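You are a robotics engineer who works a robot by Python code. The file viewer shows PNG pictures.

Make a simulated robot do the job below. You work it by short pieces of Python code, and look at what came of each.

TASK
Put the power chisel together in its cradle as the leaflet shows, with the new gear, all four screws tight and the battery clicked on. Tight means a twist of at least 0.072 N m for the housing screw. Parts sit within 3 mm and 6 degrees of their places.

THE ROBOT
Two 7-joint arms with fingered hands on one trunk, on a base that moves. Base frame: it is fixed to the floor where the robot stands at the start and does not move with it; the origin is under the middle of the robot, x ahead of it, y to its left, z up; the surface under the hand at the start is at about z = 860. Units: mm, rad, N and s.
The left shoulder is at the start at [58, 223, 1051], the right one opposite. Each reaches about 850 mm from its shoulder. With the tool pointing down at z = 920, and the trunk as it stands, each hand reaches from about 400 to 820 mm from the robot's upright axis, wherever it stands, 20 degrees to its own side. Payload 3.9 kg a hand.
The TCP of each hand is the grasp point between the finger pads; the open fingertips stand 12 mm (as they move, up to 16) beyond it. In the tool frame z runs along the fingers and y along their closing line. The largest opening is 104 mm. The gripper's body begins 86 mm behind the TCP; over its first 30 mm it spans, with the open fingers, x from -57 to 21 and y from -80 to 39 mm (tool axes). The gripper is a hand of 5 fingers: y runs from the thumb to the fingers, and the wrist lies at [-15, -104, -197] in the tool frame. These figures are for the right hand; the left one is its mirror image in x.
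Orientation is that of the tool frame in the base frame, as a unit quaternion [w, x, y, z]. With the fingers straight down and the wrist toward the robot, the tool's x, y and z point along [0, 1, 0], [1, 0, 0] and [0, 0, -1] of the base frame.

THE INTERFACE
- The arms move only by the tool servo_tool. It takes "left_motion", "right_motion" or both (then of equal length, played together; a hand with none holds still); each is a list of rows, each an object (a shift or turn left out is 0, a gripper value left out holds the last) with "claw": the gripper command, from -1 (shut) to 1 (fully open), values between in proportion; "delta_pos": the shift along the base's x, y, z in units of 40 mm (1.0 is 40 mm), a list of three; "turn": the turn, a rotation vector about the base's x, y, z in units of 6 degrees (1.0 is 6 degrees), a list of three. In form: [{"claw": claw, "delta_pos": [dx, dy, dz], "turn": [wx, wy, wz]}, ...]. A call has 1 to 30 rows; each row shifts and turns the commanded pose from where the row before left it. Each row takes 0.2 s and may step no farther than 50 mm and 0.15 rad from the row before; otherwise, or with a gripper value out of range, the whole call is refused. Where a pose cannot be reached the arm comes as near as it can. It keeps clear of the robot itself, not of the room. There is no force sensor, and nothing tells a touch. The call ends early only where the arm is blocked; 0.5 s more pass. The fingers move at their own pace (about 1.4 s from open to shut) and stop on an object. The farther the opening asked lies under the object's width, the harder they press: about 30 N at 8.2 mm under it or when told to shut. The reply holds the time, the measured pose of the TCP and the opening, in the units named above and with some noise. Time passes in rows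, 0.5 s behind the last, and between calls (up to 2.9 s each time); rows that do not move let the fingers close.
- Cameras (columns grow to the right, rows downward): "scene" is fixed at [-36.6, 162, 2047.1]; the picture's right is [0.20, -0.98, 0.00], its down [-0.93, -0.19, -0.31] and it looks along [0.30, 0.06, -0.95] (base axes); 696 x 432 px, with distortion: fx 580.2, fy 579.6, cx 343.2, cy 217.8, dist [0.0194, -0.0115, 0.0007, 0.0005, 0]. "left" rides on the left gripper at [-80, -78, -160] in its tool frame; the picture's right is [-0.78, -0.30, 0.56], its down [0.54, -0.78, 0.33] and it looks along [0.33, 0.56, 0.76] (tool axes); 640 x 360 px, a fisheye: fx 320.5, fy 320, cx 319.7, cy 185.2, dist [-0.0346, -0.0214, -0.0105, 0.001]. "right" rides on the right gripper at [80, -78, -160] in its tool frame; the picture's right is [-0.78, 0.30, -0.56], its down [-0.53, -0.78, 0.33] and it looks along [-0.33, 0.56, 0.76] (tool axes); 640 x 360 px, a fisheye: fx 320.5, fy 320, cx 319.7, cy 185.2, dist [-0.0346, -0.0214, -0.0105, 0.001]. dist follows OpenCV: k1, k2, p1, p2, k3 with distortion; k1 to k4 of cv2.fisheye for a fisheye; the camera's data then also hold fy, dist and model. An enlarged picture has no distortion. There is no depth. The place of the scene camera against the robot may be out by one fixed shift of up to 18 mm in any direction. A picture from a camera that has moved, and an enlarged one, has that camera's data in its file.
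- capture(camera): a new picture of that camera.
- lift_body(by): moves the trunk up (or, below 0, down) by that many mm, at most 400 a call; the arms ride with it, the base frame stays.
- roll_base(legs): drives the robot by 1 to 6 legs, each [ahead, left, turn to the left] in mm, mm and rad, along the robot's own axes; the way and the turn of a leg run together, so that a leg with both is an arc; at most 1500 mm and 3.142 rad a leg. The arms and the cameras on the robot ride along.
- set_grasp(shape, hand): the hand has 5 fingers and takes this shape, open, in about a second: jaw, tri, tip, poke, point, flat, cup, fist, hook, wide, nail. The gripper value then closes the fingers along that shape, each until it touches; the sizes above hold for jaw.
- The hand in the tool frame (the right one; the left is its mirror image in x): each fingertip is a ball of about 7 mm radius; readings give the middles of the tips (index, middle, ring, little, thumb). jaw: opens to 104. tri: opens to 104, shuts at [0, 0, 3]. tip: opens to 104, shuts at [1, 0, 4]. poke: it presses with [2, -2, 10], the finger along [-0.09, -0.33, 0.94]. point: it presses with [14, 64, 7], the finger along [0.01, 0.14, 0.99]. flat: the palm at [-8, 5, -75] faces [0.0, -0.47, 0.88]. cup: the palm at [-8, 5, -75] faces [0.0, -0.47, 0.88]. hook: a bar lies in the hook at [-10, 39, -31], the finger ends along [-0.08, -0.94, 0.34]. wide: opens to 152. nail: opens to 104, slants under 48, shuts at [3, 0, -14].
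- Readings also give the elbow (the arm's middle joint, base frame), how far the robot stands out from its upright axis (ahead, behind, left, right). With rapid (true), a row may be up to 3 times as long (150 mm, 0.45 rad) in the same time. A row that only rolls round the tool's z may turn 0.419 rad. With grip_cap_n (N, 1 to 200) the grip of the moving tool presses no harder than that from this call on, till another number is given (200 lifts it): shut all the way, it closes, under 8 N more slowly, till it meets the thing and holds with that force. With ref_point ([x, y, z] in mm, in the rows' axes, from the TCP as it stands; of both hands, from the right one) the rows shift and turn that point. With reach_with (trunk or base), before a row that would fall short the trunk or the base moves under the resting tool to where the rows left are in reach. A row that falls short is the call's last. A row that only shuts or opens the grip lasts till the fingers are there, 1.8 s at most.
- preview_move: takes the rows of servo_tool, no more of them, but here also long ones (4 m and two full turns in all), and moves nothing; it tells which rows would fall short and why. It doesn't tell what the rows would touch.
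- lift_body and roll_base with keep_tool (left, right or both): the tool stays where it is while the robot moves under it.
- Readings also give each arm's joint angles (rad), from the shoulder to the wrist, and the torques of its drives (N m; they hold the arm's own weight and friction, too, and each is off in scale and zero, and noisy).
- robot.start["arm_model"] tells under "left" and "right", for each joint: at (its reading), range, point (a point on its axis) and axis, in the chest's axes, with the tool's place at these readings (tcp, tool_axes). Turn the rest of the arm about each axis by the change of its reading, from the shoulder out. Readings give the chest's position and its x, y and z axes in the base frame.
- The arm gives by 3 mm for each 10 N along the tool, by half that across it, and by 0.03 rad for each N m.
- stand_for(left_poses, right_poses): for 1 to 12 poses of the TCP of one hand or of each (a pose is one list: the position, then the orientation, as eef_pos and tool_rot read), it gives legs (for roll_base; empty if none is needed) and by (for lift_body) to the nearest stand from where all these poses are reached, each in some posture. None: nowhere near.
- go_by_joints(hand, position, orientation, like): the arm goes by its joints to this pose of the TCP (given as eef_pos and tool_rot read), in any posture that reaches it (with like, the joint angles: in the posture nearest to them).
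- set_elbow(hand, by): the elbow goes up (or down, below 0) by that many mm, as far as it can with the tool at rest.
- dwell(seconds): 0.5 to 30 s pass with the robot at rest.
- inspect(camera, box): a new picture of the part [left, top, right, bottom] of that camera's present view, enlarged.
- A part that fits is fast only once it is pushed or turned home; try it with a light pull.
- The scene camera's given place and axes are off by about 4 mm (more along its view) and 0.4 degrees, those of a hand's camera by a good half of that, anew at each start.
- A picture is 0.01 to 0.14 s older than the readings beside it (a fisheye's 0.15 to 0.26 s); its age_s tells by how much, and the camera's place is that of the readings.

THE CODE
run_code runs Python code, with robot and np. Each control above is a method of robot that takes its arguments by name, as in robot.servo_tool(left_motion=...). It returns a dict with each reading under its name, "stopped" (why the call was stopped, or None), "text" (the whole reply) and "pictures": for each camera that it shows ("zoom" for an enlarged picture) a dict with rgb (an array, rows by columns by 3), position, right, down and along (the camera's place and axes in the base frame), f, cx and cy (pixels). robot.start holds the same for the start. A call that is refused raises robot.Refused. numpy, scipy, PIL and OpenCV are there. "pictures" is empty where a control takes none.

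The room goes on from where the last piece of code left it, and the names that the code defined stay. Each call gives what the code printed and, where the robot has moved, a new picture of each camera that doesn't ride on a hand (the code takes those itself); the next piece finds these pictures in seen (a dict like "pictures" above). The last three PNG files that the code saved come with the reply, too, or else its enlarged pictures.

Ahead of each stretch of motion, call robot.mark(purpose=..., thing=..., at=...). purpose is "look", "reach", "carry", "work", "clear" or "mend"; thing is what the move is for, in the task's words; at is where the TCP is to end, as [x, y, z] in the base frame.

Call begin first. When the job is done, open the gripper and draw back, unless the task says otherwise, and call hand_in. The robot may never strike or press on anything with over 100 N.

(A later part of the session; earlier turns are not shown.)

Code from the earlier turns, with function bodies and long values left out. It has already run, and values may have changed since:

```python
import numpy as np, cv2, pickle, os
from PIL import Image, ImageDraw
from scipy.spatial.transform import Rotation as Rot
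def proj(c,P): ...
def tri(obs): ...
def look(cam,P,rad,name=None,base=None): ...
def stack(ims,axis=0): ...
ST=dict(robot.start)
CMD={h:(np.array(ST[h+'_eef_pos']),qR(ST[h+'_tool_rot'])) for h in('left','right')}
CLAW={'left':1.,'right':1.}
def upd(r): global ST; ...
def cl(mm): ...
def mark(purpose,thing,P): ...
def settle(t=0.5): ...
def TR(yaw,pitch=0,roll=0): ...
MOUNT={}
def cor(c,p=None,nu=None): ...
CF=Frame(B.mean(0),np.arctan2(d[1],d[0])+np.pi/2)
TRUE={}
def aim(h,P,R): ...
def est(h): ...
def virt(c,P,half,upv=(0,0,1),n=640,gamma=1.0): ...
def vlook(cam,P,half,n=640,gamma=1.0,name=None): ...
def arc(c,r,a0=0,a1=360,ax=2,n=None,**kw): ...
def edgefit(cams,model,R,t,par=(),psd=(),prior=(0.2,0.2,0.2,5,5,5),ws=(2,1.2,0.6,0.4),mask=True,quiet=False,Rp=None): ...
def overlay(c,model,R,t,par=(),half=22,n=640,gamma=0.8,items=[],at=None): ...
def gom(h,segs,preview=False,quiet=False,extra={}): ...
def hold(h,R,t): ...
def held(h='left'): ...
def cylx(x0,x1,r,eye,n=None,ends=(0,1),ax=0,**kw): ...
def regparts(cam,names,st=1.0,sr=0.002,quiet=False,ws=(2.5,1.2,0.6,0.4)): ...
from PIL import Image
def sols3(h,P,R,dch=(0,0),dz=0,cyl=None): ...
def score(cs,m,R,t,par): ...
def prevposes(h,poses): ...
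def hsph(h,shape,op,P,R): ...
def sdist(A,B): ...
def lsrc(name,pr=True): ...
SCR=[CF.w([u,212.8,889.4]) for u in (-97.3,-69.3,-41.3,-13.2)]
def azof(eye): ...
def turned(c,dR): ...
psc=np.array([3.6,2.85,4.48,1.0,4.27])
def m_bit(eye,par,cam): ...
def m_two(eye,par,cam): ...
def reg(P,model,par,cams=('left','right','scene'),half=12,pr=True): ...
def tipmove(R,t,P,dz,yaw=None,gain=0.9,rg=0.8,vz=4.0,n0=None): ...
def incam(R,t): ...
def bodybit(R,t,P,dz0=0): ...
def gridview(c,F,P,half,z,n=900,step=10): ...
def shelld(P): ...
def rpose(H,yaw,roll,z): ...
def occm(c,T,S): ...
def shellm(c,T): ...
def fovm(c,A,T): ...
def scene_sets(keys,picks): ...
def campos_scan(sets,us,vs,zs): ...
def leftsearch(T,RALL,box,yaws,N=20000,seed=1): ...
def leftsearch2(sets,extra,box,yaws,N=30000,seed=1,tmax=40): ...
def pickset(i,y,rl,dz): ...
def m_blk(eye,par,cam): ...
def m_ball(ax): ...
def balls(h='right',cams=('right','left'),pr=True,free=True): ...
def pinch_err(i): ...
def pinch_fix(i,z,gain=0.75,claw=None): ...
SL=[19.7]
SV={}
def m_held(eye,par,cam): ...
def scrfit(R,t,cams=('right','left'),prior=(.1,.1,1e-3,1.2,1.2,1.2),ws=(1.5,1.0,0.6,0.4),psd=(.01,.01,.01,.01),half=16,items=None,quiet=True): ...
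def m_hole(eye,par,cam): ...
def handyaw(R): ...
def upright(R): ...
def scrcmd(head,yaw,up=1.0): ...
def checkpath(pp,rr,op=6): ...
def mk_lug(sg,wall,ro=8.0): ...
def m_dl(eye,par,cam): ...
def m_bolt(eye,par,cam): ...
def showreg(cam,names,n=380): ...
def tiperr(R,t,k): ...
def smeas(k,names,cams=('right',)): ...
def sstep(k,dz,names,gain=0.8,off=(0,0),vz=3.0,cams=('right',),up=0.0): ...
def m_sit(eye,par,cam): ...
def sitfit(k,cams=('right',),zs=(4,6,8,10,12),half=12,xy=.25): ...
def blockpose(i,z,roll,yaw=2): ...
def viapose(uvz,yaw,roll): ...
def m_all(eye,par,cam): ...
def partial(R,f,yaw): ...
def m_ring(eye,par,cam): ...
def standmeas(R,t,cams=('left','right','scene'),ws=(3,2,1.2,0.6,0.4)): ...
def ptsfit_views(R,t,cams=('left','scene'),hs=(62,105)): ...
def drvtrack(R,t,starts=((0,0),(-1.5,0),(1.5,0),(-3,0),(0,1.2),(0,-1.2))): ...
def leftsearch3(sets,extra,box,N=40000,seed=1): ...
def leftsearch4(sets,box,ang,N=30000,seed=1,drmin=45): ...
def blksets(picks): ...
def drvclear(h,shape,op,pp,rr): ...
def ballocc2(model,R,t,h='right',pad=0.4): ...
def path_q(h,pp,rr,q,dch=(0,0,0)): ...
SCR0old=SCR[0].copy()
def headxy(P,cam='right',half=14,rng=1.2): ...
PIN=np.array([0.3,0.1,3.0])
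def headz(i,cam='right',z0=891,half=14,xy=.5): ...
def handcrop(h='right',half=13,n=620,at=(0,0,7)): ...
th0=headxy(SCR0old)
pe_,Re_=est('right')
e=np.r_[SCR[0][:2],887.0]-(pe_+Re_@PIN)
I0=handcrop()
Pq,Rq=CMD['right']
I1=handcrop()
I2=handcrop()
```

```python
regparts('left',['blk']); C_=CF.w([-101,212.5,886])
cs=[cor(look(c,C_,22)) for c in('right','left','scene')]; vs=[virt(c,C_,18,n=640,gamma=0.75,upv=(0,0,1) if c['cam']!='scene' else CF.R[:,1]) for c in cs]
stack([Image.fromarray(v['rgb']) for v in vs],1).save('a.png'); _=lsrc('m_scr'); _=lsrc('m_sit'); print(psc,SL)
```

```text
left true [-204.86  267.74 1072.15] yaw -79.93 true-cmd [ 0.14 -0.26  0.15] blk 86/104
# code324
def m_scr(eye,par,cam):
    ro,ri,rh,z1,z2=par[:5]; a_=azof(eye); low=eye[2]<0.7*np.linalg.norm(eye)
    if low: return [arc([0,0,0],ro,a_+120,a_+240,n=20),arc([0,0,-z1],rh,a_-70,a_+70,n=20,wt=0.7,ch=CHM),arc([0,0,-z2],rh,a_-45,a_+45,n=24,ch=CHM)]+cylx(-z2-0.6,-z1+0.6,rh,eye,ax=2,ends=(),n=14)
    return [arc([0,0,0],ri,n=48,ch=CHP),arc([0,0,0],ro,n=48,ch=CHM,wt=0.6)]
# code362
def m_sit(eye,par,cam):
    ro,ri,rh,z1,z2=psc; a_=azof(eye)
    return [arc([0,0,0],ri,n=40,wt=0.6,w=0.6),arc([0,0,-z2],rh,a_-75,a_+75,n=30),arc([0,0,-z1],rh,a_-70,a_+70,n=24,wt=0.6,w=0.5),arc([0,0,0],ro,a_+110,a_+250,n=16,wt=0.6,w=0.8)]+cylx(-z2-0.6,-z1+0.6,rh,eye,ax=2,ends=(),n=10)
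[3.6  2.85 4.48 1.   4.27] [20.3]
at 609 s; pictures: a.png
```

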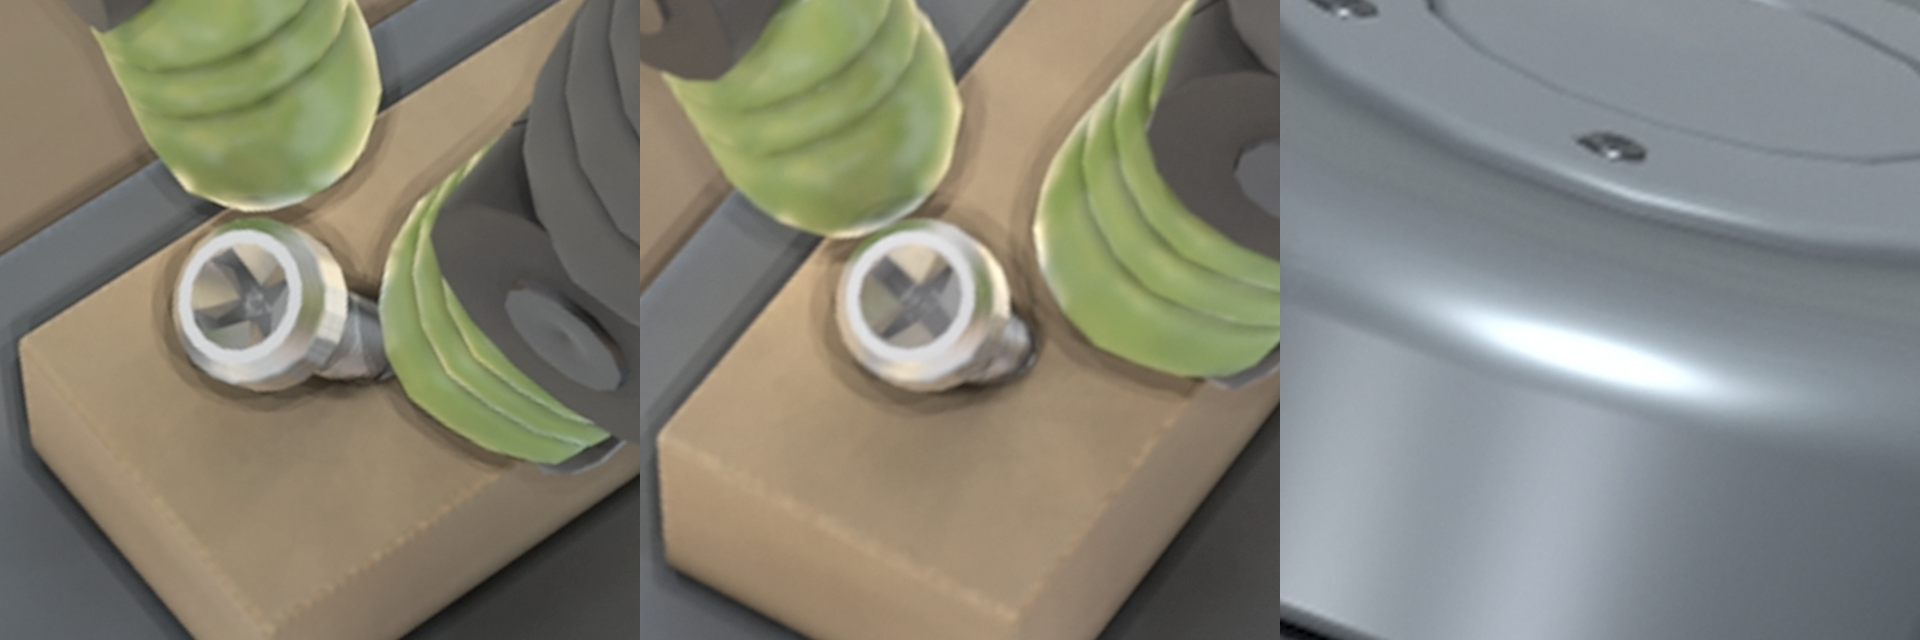

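```python
obs=[(vs[0],np.array([238,290.])),(vs[1],np.array([910-640,293.]))]; Hh,_r=tri(obs)[:2]; print(CF.l(Hh),_r)
def m_face(eye,par,cam):
    ro,ri,rh,z1,z2=psc; a_=azof(eye)
    return [arc([0,0,0],ri,n=48,w=0.6),arc([0,0,0],ro,n=48,w=0.6),arc([0,0,-z2],rh,a_-70,a_+70,n=24),arc([0,0,-z1],rh,a_+100,a_+260,n=20,wt=0.6,w=0.6)]+cylx(-13,-9.5,2.45,eye,ax=2,ends=(),n=8)
hole=np.r_[SCR0old[:2],879.0]; ax=(Hh-hole)/np.linalg.norm(Hh-hole); R1=Rot.align_vectors([ax],[[0,0,1]])[0].as_matrix()
R1,t1,_=edgefit(cs[:2],m_face,R1,Hh,[0],psd=[1],prior=(.08,.08,1e-3,1,1,1),ws=(1.2,0.7,0.4),quiet=True)
print(CF.l(t1),'axis',CF.R.T@R1[:,2],'tilt %.1f'%np.degrees(np.arccos(R1[2,2])),'tip',CF.l(t1-20.3*R1[:,2]),'at block top',CF.l(t1-R1[:,2]*(t1[2]-880.85)/R1[2,2]),score(cs[:2],m_face,R1,t1,[0]))
stack([overlay(c,m_face,R1,t1,[0],half=12,n=800,at=t1-5*R1[:,2],gamma=0.75) for c in cs[:2]],1).save('a.png')
pe_,Re_=est('right'); F=np.array(ST['right_fingertips'])[[0,4]]@Re_.T+pe_; print(CF.l(F)); LEAN=(R1,t1)
```

```text
[-106.75  212.09  894.55] [0.13 0.13]
[-106.85  211.95  894.33] axis [-0.56 -0.07  0.82] tilt 34.7 tip [-95.4  213.47 877.64] at block top [-97.6  213.18 880.85] 242.0117366987812
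[[-98.79 222.3  893.3 ]
 [-96.7  201.25 894.8 ]]
at 609 s; pictures: a.png
```

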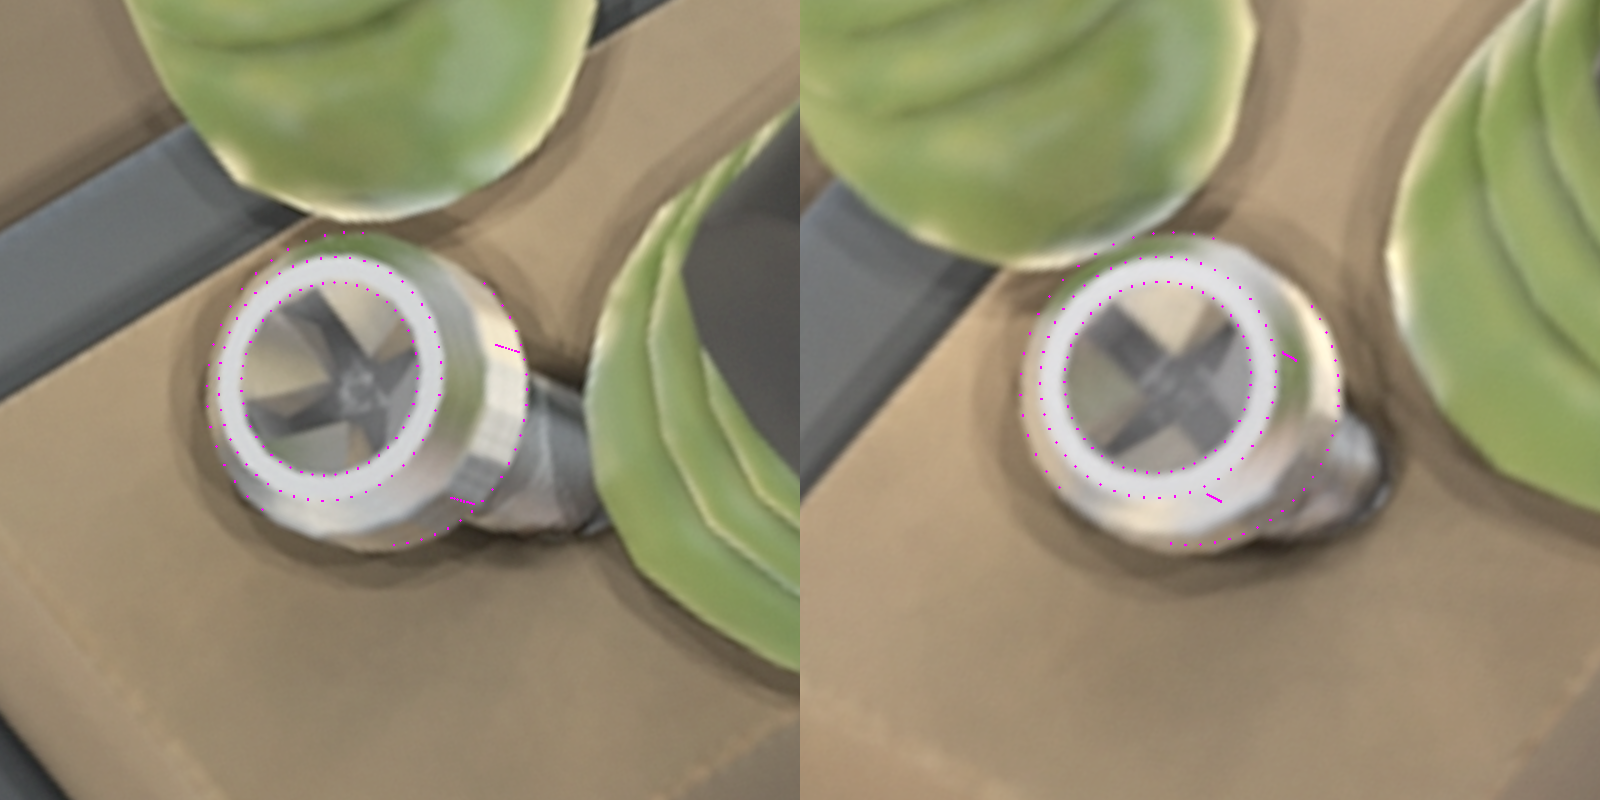

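```python
R1,t1=LEAN; axs=R1[:,2]; G=t1-2.6*axs; print(CF.l(G))
def alignpose(G,axs,yaw,rel,pitch=-1.5,PINt=None):
    """pose that pinches at G across the axis axs; rel is the hand's roll once the screw stands upright"""
    Rt=Rot.from_rotvec(np.cross([0,0,1],axs)/np.linalg.norm(np.cross([0,0,1],axs))*np.arccos(axs[2])).as_matrix(); R=Rt@TR(yaw,pitch,rel)
    return G-R@(PIN if PINt is None else PINt),R
Pq,Rq=CMD['right']
for yw in(7,20,35):
  for rel in(0,8,15):
    P_,R_=alignpose(G,axs,yw,rel); S=hsph('right','tip',14,P_,R_)
    print(yw,rel,sols3('right',P_,R_)[:70],'| left',round(sdist(S,hsph('left','jaw',72,*est('left')))),'low',(S[:,2]-S[:,3]).min().round(1),'cam',CF.l(P_+R_@MOUNT['right'][1]).round(0))
    if rel==0: prevposes('right',[(P_,R_)])
```

```text
[-105.38  212.14  892.2 ]
7 0 none | left 51 low 884.0 cam [-251.  111.  979.]
right hand would fall short: row 1 (row 1: joint 2 at its end (1 is at the shoulder); short by 2.0 mm and 0.105 rad; the last pose is in reach with the trunk moved by -150.0 mm; with reach_with the robot looks for a place from which the rows are in reach)
right fingertips at the last pose, as now bent (base frame): [[428.0, 413.0, 891.0], [407.0, 429.0, 939.0], [406.0, 420.0, 956.0], [406.0, 415.0, 967.0], [407.0, 407.0, 893.0]]
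7 8 m 0.03 clr 43 elbow [  65.  -91. 1145.] q [ 1.2 -0.4 -1.6  0.6  0.5 -1 | left 62 low 883.9 cam [-237.  112. 1000.]
7 15 m 0.14 clr 40 elbow [  98.  -77. 1146.] q [ 1.2 -0.3 -1.6  0.7  0.5 -1 | left 78 low 883.9 cam [-223.  113. 1017.]
20 0 none | left 56 low 882.2 cam [-232.   97.  990.]
every row is in reach
right fingertips at the last pose, as now bent (base frame): [[427.0, 414.0, 890.0], [409.0, 429.0, 940.0], [412.0, 421.0, 956.0], [415.0, 416.0, 968.0], [408.0, 405.0, 894.0]]
20 8 m 0.09 clr 42 elbow [  80.  -81. 1153.] q [ 1.2 -0.3 -1.6  0.6  0.6 -1 | left 69 low 882.2 cam [-220.  103. 1011.]
20 15 m 0.17 clr 37 elbow [ 105.  -71. 1156.] q [ 1.3 -0.2 -1.6  0.7  0.7 -1 | left 68 low 882.3 cam [-206.  110. 1028.]
35 0 m 0.03 clr 50 elbow [  64.  -87. 1158.] q [ 1.3 -0.4 -1.6  0.5  0.7 -1 | left 61 low 880.2 cam [-208.   88. 1006.]
every row is in reach
right fingertips at the last pose, as now bent (base frame): [[425.0, 416.0, 889.0], [412.0, 429.0, 940.0], [418.0, 423.0, 956.0], [424.0, 419.0, 967.0], [410.0, 404.0, 896.0]]
35 8 m 0.08 clr 44 elbow [  79.  -78. 1162.] q [ 1.3 -0.3 -1.5  0.5  0.8 -1 | left 52 low 880.2 cam [-198.  100. 1026.]
35 15 m 0.12 clr 38 elbow [  91.  -72. 1168.] q [ 1.3 -0.3 -1.6  0.5  1.  -1 | left 52 low 880.3 cam [-187.  111. 1041.]
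at 609 s; pictures: scene
```

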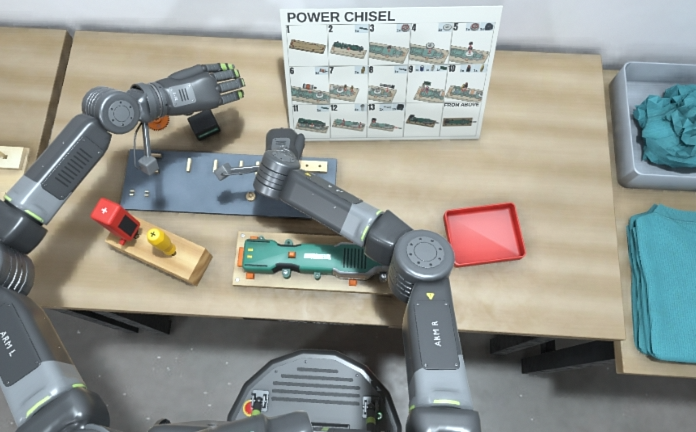

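```python
PIN=np.array([0.7,0.2,3.5])
R2=TR(7,-1.5,-12); TRUE['right']=(CF.R@np.array([0.5,1.2,-0.5]),TRUE['right'][1]); P2,R2c=aim('right',G-R2@PIN,R2); Pq,Rq=CMD['right']
mark('mend','screw',P2)
gom('right',[([(Pq,Rq)],dict(n=1,claw=cl(16))),([(P2,R2c)],dict(n=4))],quiet=True); settle(); regparts('right',['blk']); regparts('left',['blk'],quiet=True)
def leanfit(R,t,cams=('right','left'),pr=(.05,.05,1e-3,.6,.6,.6)):
    cs=[cor(look(c,t-4*R[:,2],22)) for c in cams]; m=ballocc2(m_face,R,t)
    R,t,_=edgefit(cs,m,R,t,[0],psd=[1],prior=pr,ws=(1.2,0.7,0.4),quiet=True); pe_,Re_=est('right'); Bs=[]
    F=np.array(ST['right_fingertips'])
    for f,ax,r in((F[0],[0,-0.4,0.9],7.0),(F[4],[0,0.22,0.97],7.8)):
        _,tb,_=edgefit(cs[:1],m_ball(Re_@np.array(ax)),np.eye(3),pe_+Re_@f,[r],psd=[.01],prior=(1e-5,1e-5,1e-5,.7,.7,.7),ws=(1.5,1.0,0.6),mask=False,quiet=True); Bs.append(tb)
    y=(Bs[0]-Bs[1])/np.linalg.norm(Bs[0]-Bs[1]); n=np.cross(y,R[:,2]); n/=np.linalg.norm(n); mid=(Bs[0]*7.8+Bs[1]*7.0)/14.8
    print('   head',CF.l(t),'axis',CF.R.T@R[:,2],'score %.0f'%score(cs,m,R,t,[0]),'\n   pinch - head: across %.2f along closing %.2f along axis %.2f'%((mid-t)@n,(mid-t)@y,(mid-t)@R[:,2]),'gap %.1f'%(np.linalg.norm(Bs[0]-Bs[1])-14.8),'skew %.1f'%np.degrees(np.arcsin(y@R[:,2])),'balls in tool',Re_.T@(Bs[0]-pe_),Re_.T@(Bs[1]-pe_),'read',F[0],F[4])
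    ims=[]
    for c in cs:
        v=virt(c,mid,23,n=900,gamma=0.75); I=Image.fromarray(v['rgb']); d=ImageDraw.Draw(I)
        for tb,ax,r in zip(Bs,([0,-0.4,0.9],[0,0.22,0.97]),(7.0,7.8)):
            for x,y_ in proj(v,m_ball(Re_@np.array(ax))(c['position']-tb,[r],'')[0]['P']+tb): d.ellipse([x-1,y_-1,x+1,y_+1],fill=(255,0,255))
        for e in m(R.T@(c['position']-t),[0],''):
            for x,y_ in proj(v,e['P']@R.T+t): d.ellipse([x-1,y_-1,x+1,y_+1],fill=(255,0,255))
        d.line(list(map(tuple,proj(v,np.array(Bs)))),fill=(255,0,0)); x,y_=proj(v,np.array([t-2.6*R[:,2]]))[0]; d.ellipse([x-3,y_-3,x+3,y_+3],fill=(0,0,255)); ims.append(I)
    stack(ims,1).save('a.png'); return R,t,mid,n,y
R1,t1,mid,n_,y_=leanfit(*LEAN)
```

```text
right true [-105.17  212.42  896.12] yaw 7.21 true-cmd [ 0.72  1.78 -0.14] blk 114/136
   head [-107.22  211.67  894.97] axis [-0.53 -0.05  0.84] score 237 
   pinch - head: across 1.88 along closing 1.21 along axis -2.83 gap 15.9 skew 4.1 balls in tool [ 0.24 15.36  2.49] [ -1.1  -15.32   3.02] read [ 1.5 14.4  3.4] [ -0.5 -14.7   3.1]
at 611 s; pictures: scene, a.png
```

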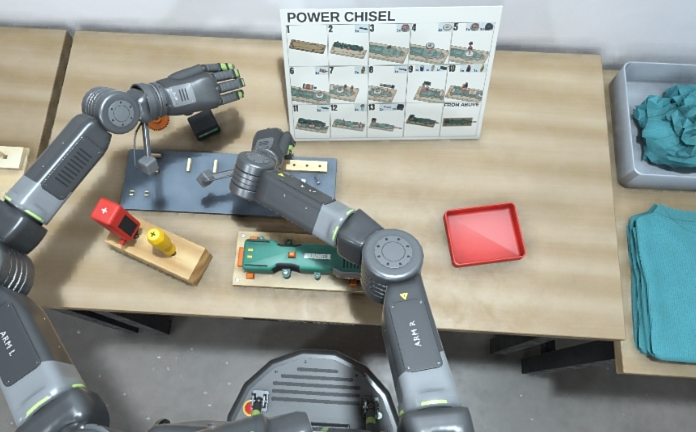

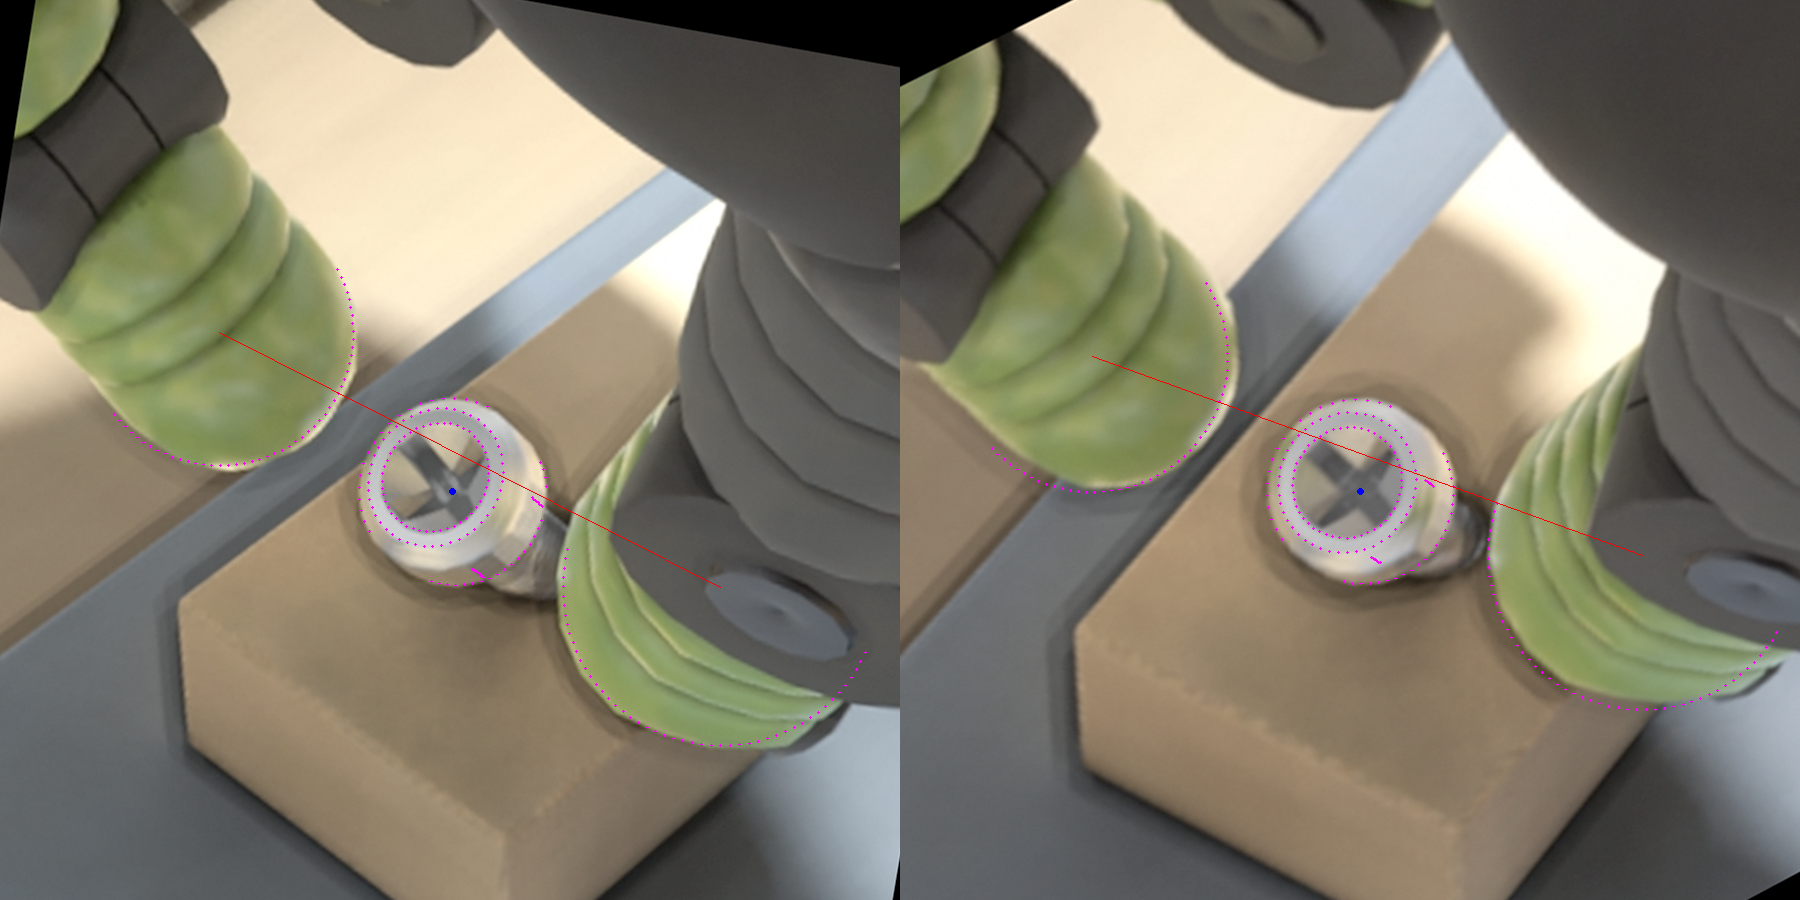

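```python
def leanfix(R,t,mid,n,y,gain=0.85,claw=None,depth=-2.7):
    e=-((mid-t)@n)*n*gain-((mid-t)@y)*y*gain+(depth-(mid-t)@R[:,2])*R[:,2]*0.5; Pq,Rq=CMD['right']; print('   move',CF.R.T@e)
    segs=[([(Pq+e,Rq)],dict(n=1))]
    if claw is not None: segs.append(([(Pq+e,Rq)],dict(n=1,claw=claw)))
    gom('right',segs,quiet=True); settle(); regparts('right',['blk'],quiet=True); regparts('left',['blk'],quiet=True); return leanfit(R,t)
R1,t1,mid,n_,y_=leanfix(R1,t1,mid,n_,y_,claw=cl(12.3))
```

```text
move [-1.19 -1.22 -0.83]
   head [-107.22  212.05  895.1 ] axis [-0.48 -0.08  0.87] score 100 
   pinch - head: across -0.10 along closing 0.29 along axis -3.35 gap 6.9 skew -2.5 balls in tool [-0.07 12.07  3.1 ] [-0.2  -9.63  2.05] read [ 0.8 11.7  3.5] [ 0.  -9.7  2.3]
at 613 s; pictures: scene, a.png
```

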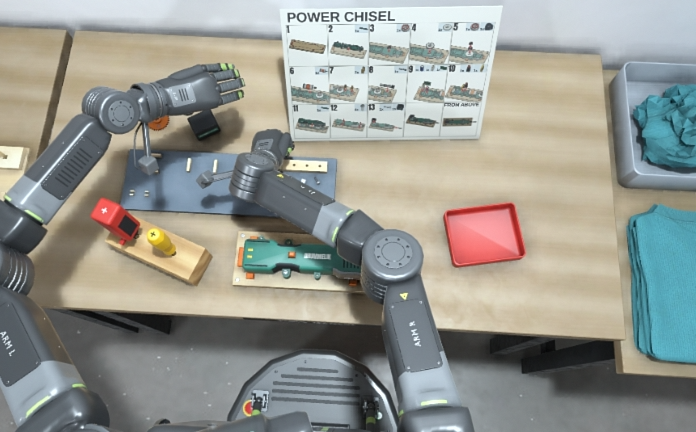

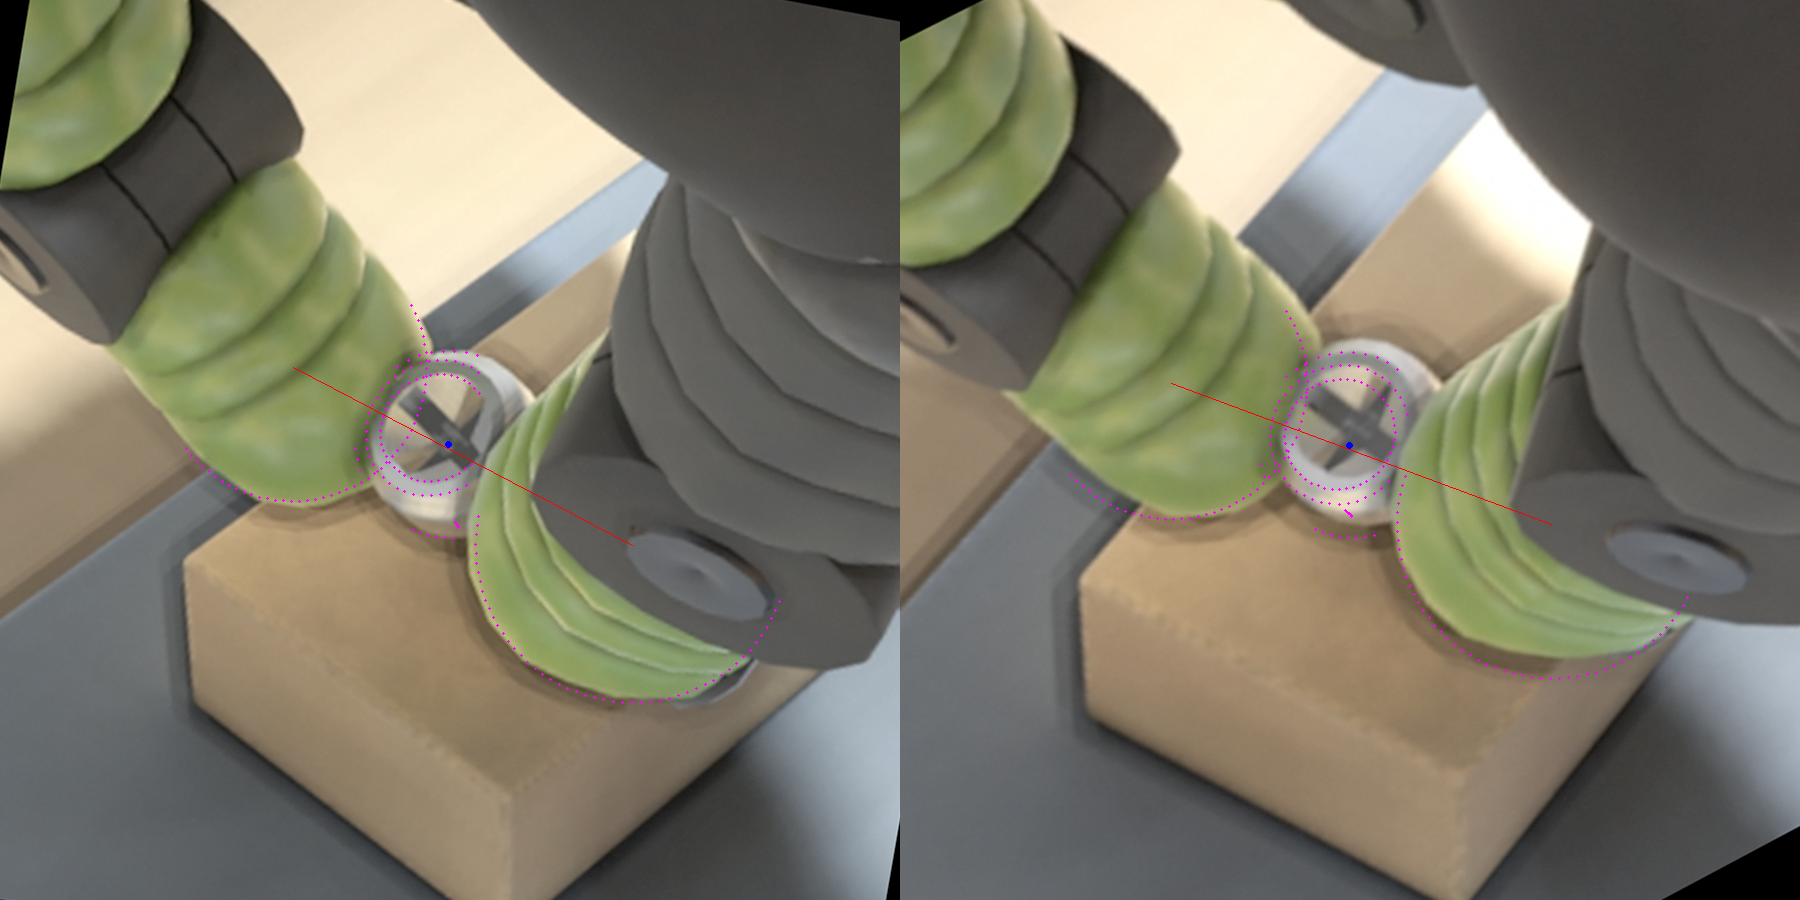

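```python
I0=handcrop()
r=upd(robot.servo_tool(right_motion=[{'claw':-1.0}],grip_cap_n=5)); CLAW['right']=-1.0; print(ST['time'],ST['right_opening'],ST['right_fingertips'][0],ST['right_fingertips'][4])
regparts('right',['blk'],quiet=True); I1=handcrop(); settle(1.5); regparts('right',['blk'],quiet=True); I2=handcrop(); print(ST['time'],ST['right_opening'],ST['right_fingertips'][0],ST['right_fingertips'][4])
stack([I0,I1,I2],1).save('b.png'); regparts('left',['blk'],quiet=True); R1,t1,mid,n_,y_=leanfit(R1,t1)
```

```text
613.4 10.4 [0.8, 11.7, 3.5] [-0.5, -9.1, 1.5]
614.9 9.1 [1.9, 9.8, 3.5] [-0.5, -9.1, 1.5]
   head [-106.88  212.31  895.2 ] axis [-0.44 -0.11  0.89] score 60 
   pinch - head: across -0.29 along closing -0.80 along axis -2.50 gap 5.1 skew -3.6 balls in tool [ 0.44 10.56  2.6 ] [-0.37 -9.32  1.65] read [1.9 9.8 3.5] [-0.5 -9.1  1.5]
at 615 s; pictures: scene, b.png, a.png
```

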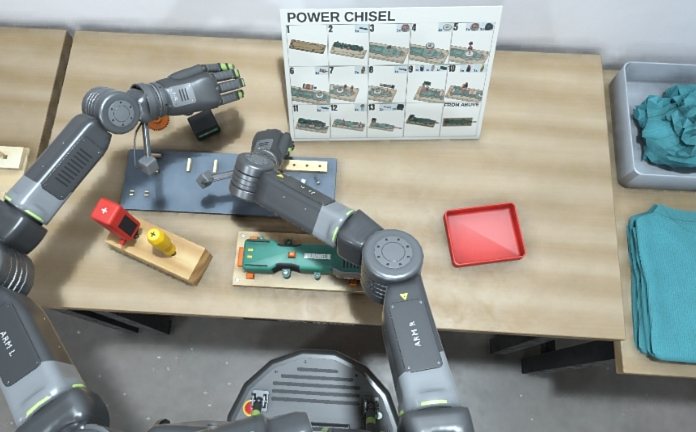

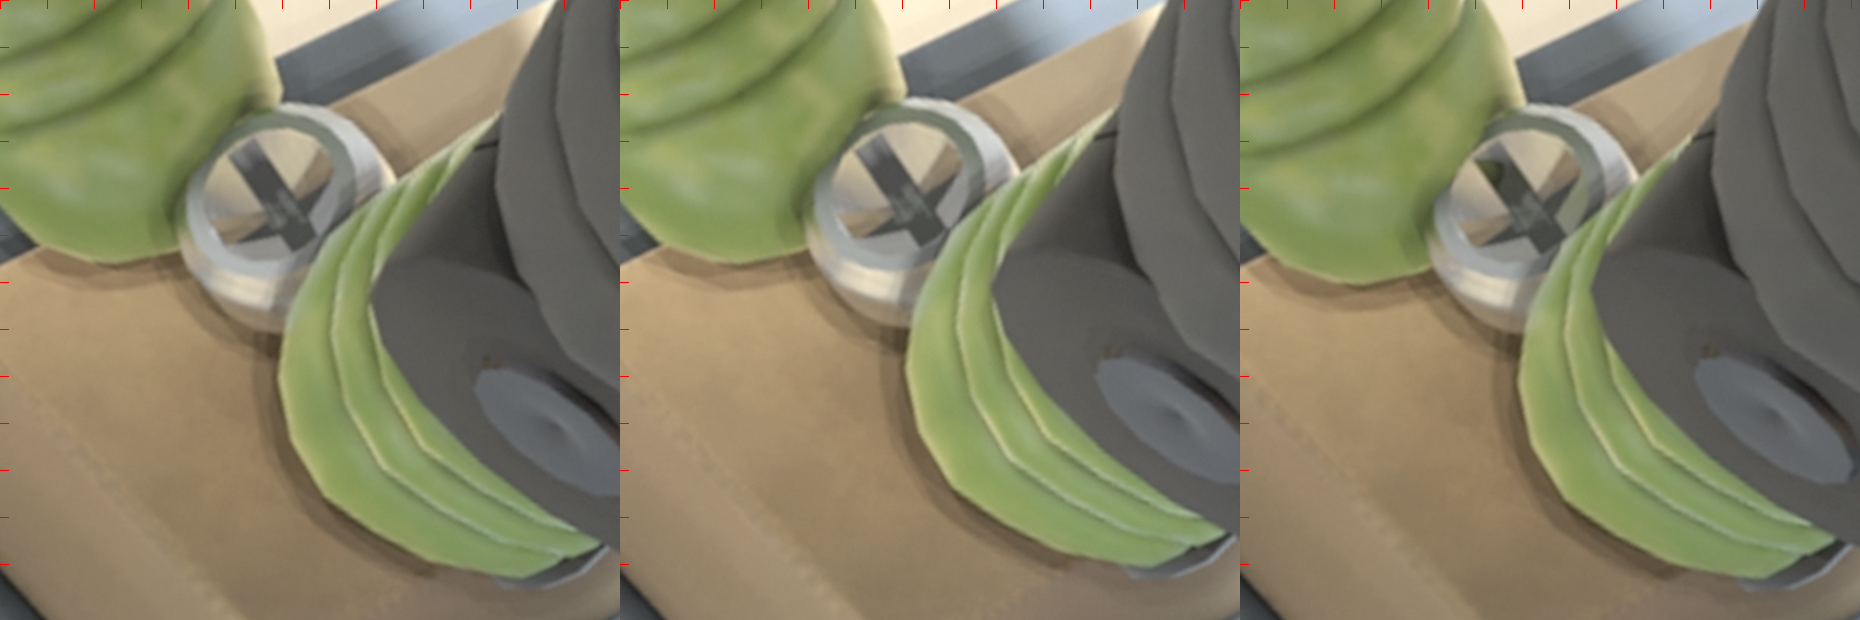

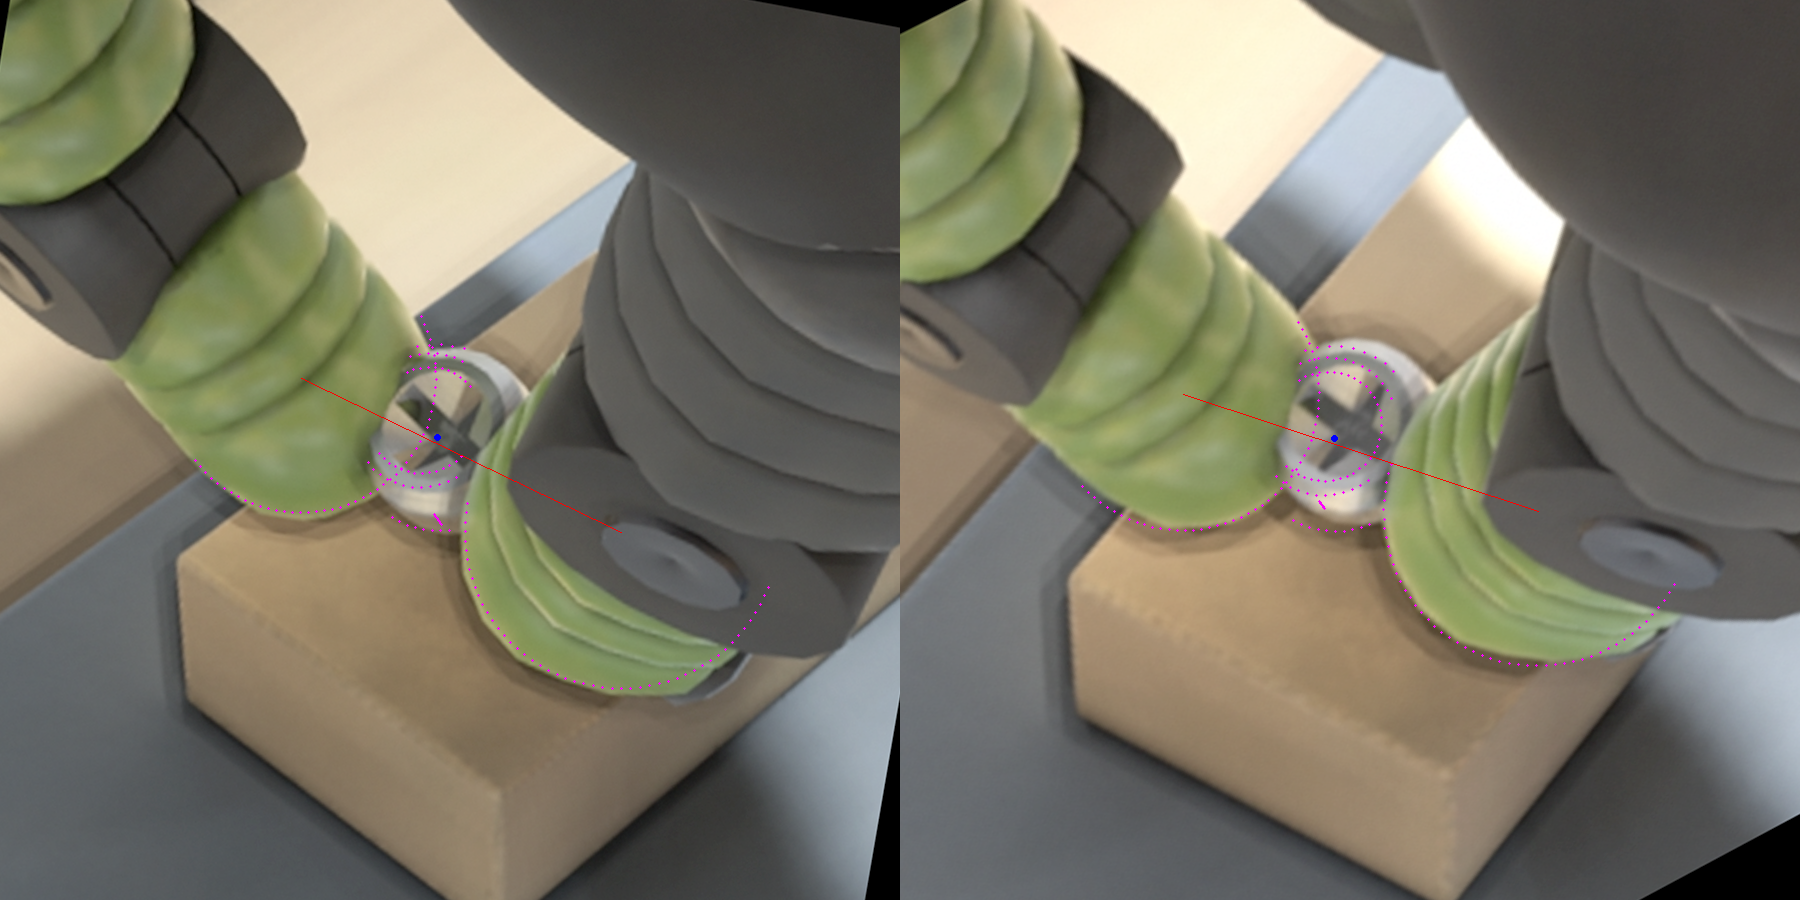

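```python
pe_,Re_=est('right'); PINm=Re_.T@(mid-pe_); print(PINm)
Gd=CF.w([-97.7,212.6,892.2]); R2=TR(6,-1.5,0); P2,R2c=aim('right',Gd-R2@PINm,R2)
Rm=TR(6.5,-1.5,-6); Pm,Rmc=aim('right',(Gd+mid)/2-Rm@PINm,Rm)
gom('right',[([(Pm,Rmc),(P2,R2c)],dict(n=6))],quiet=True,extra={'grip_cap_n':3}); settle(); regparts('right',['blk']); regparts('left',['blk'],quiet=True)
print(ST['time'],ST['right_opening'],ST['right_fingertips'][0],ST['right_fingertips'][4]); I0=handcrop()
Rs_,ts_=headz(0,z0=895.0); stack([I0,Image.fromarray(vlook('left',ts_-[0,0,5],16,n=620,gamma=0.75)['rgb'])],1).save('b.png')
```

```text
[0.06 1.16 2.15]
  right true [-97.63 212.48 893.97] yaw 6.06 true-cmd [ 0.88  1.99 -0.87] blk 126/151
616.9 9.5 [1.5, 11.4, 3.1] [0.5, -10.2, 1.6]
   t 616.9 head - block place [-0.3   0.8   5.69] lean [ 1.53 -0.77] score 42 | in tool [-0.13  1.04 -1.09] | index [-2.73 10.24 -3.9 ] thumb [  0.55 -11.16  -2.99]
at 617 s; pictures: scene, a.png, b.png
```

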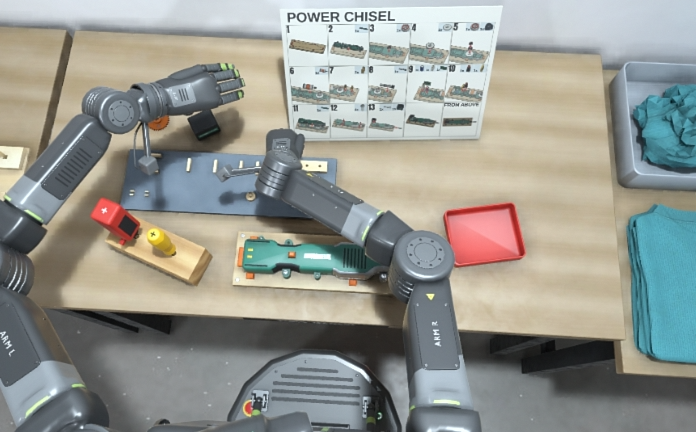

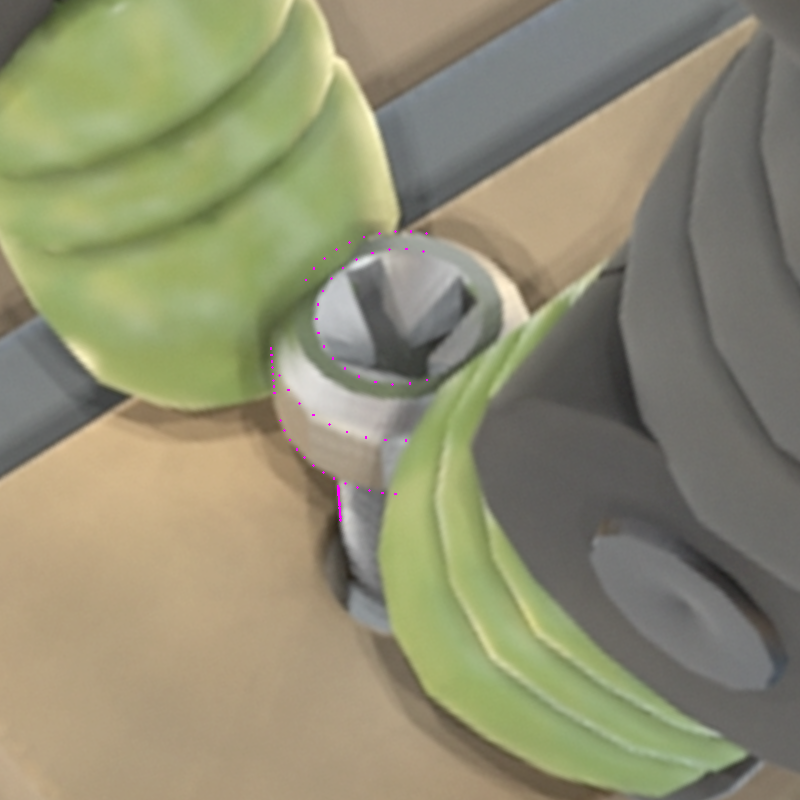

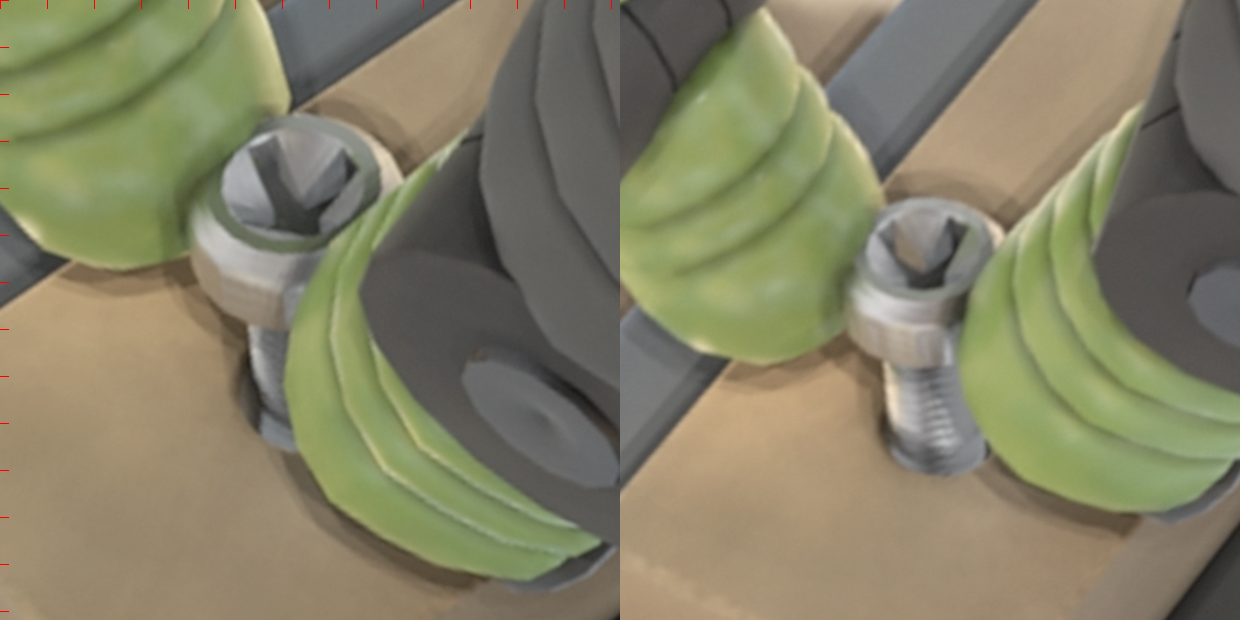

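```python
hold('right',Rs_,ts_); Pq,Rq=CMD['right']; mark('carry','screw',Pq+[0,0,14])
gom('right',[([(Pq+CF.R@[-0.2,-0.3,14],Rq)],dict(n=4))],quiet=True); settle(); regparts('right',['blk']); regparts('left',['blk'],quiet=True)
print(ST['time'],ST['right_opening'],ST['right_fingertips'][0],ST['right_fingertips'][4]); I1=handcrop(); stack([I0,I1],1).save('b.png')
SV['depth']=99; Rs_,ts_=scrfit(*held('right'),cams=('right','left'),prior=(.1,.1,1e-3,.6,.6,.6),half=14)
```

```text
right true [-97.92 212.69 908.37] yaw 6.06 true-cmd [ 0.8   2.51 -0.48] blk 151/180
618.6 9.5 [1.5, 11.4, 3.1] [0.5, -10.2, 1.6]
   head [-97.82 214.11 909.16] lean (tip toward u,v) deg [ 5.37 -5.02] | in tool [-0.25  1.42 -0.75] [-4.84 -7.18] score 74
at 619 s; pictures: scene, b.png, a.png
```

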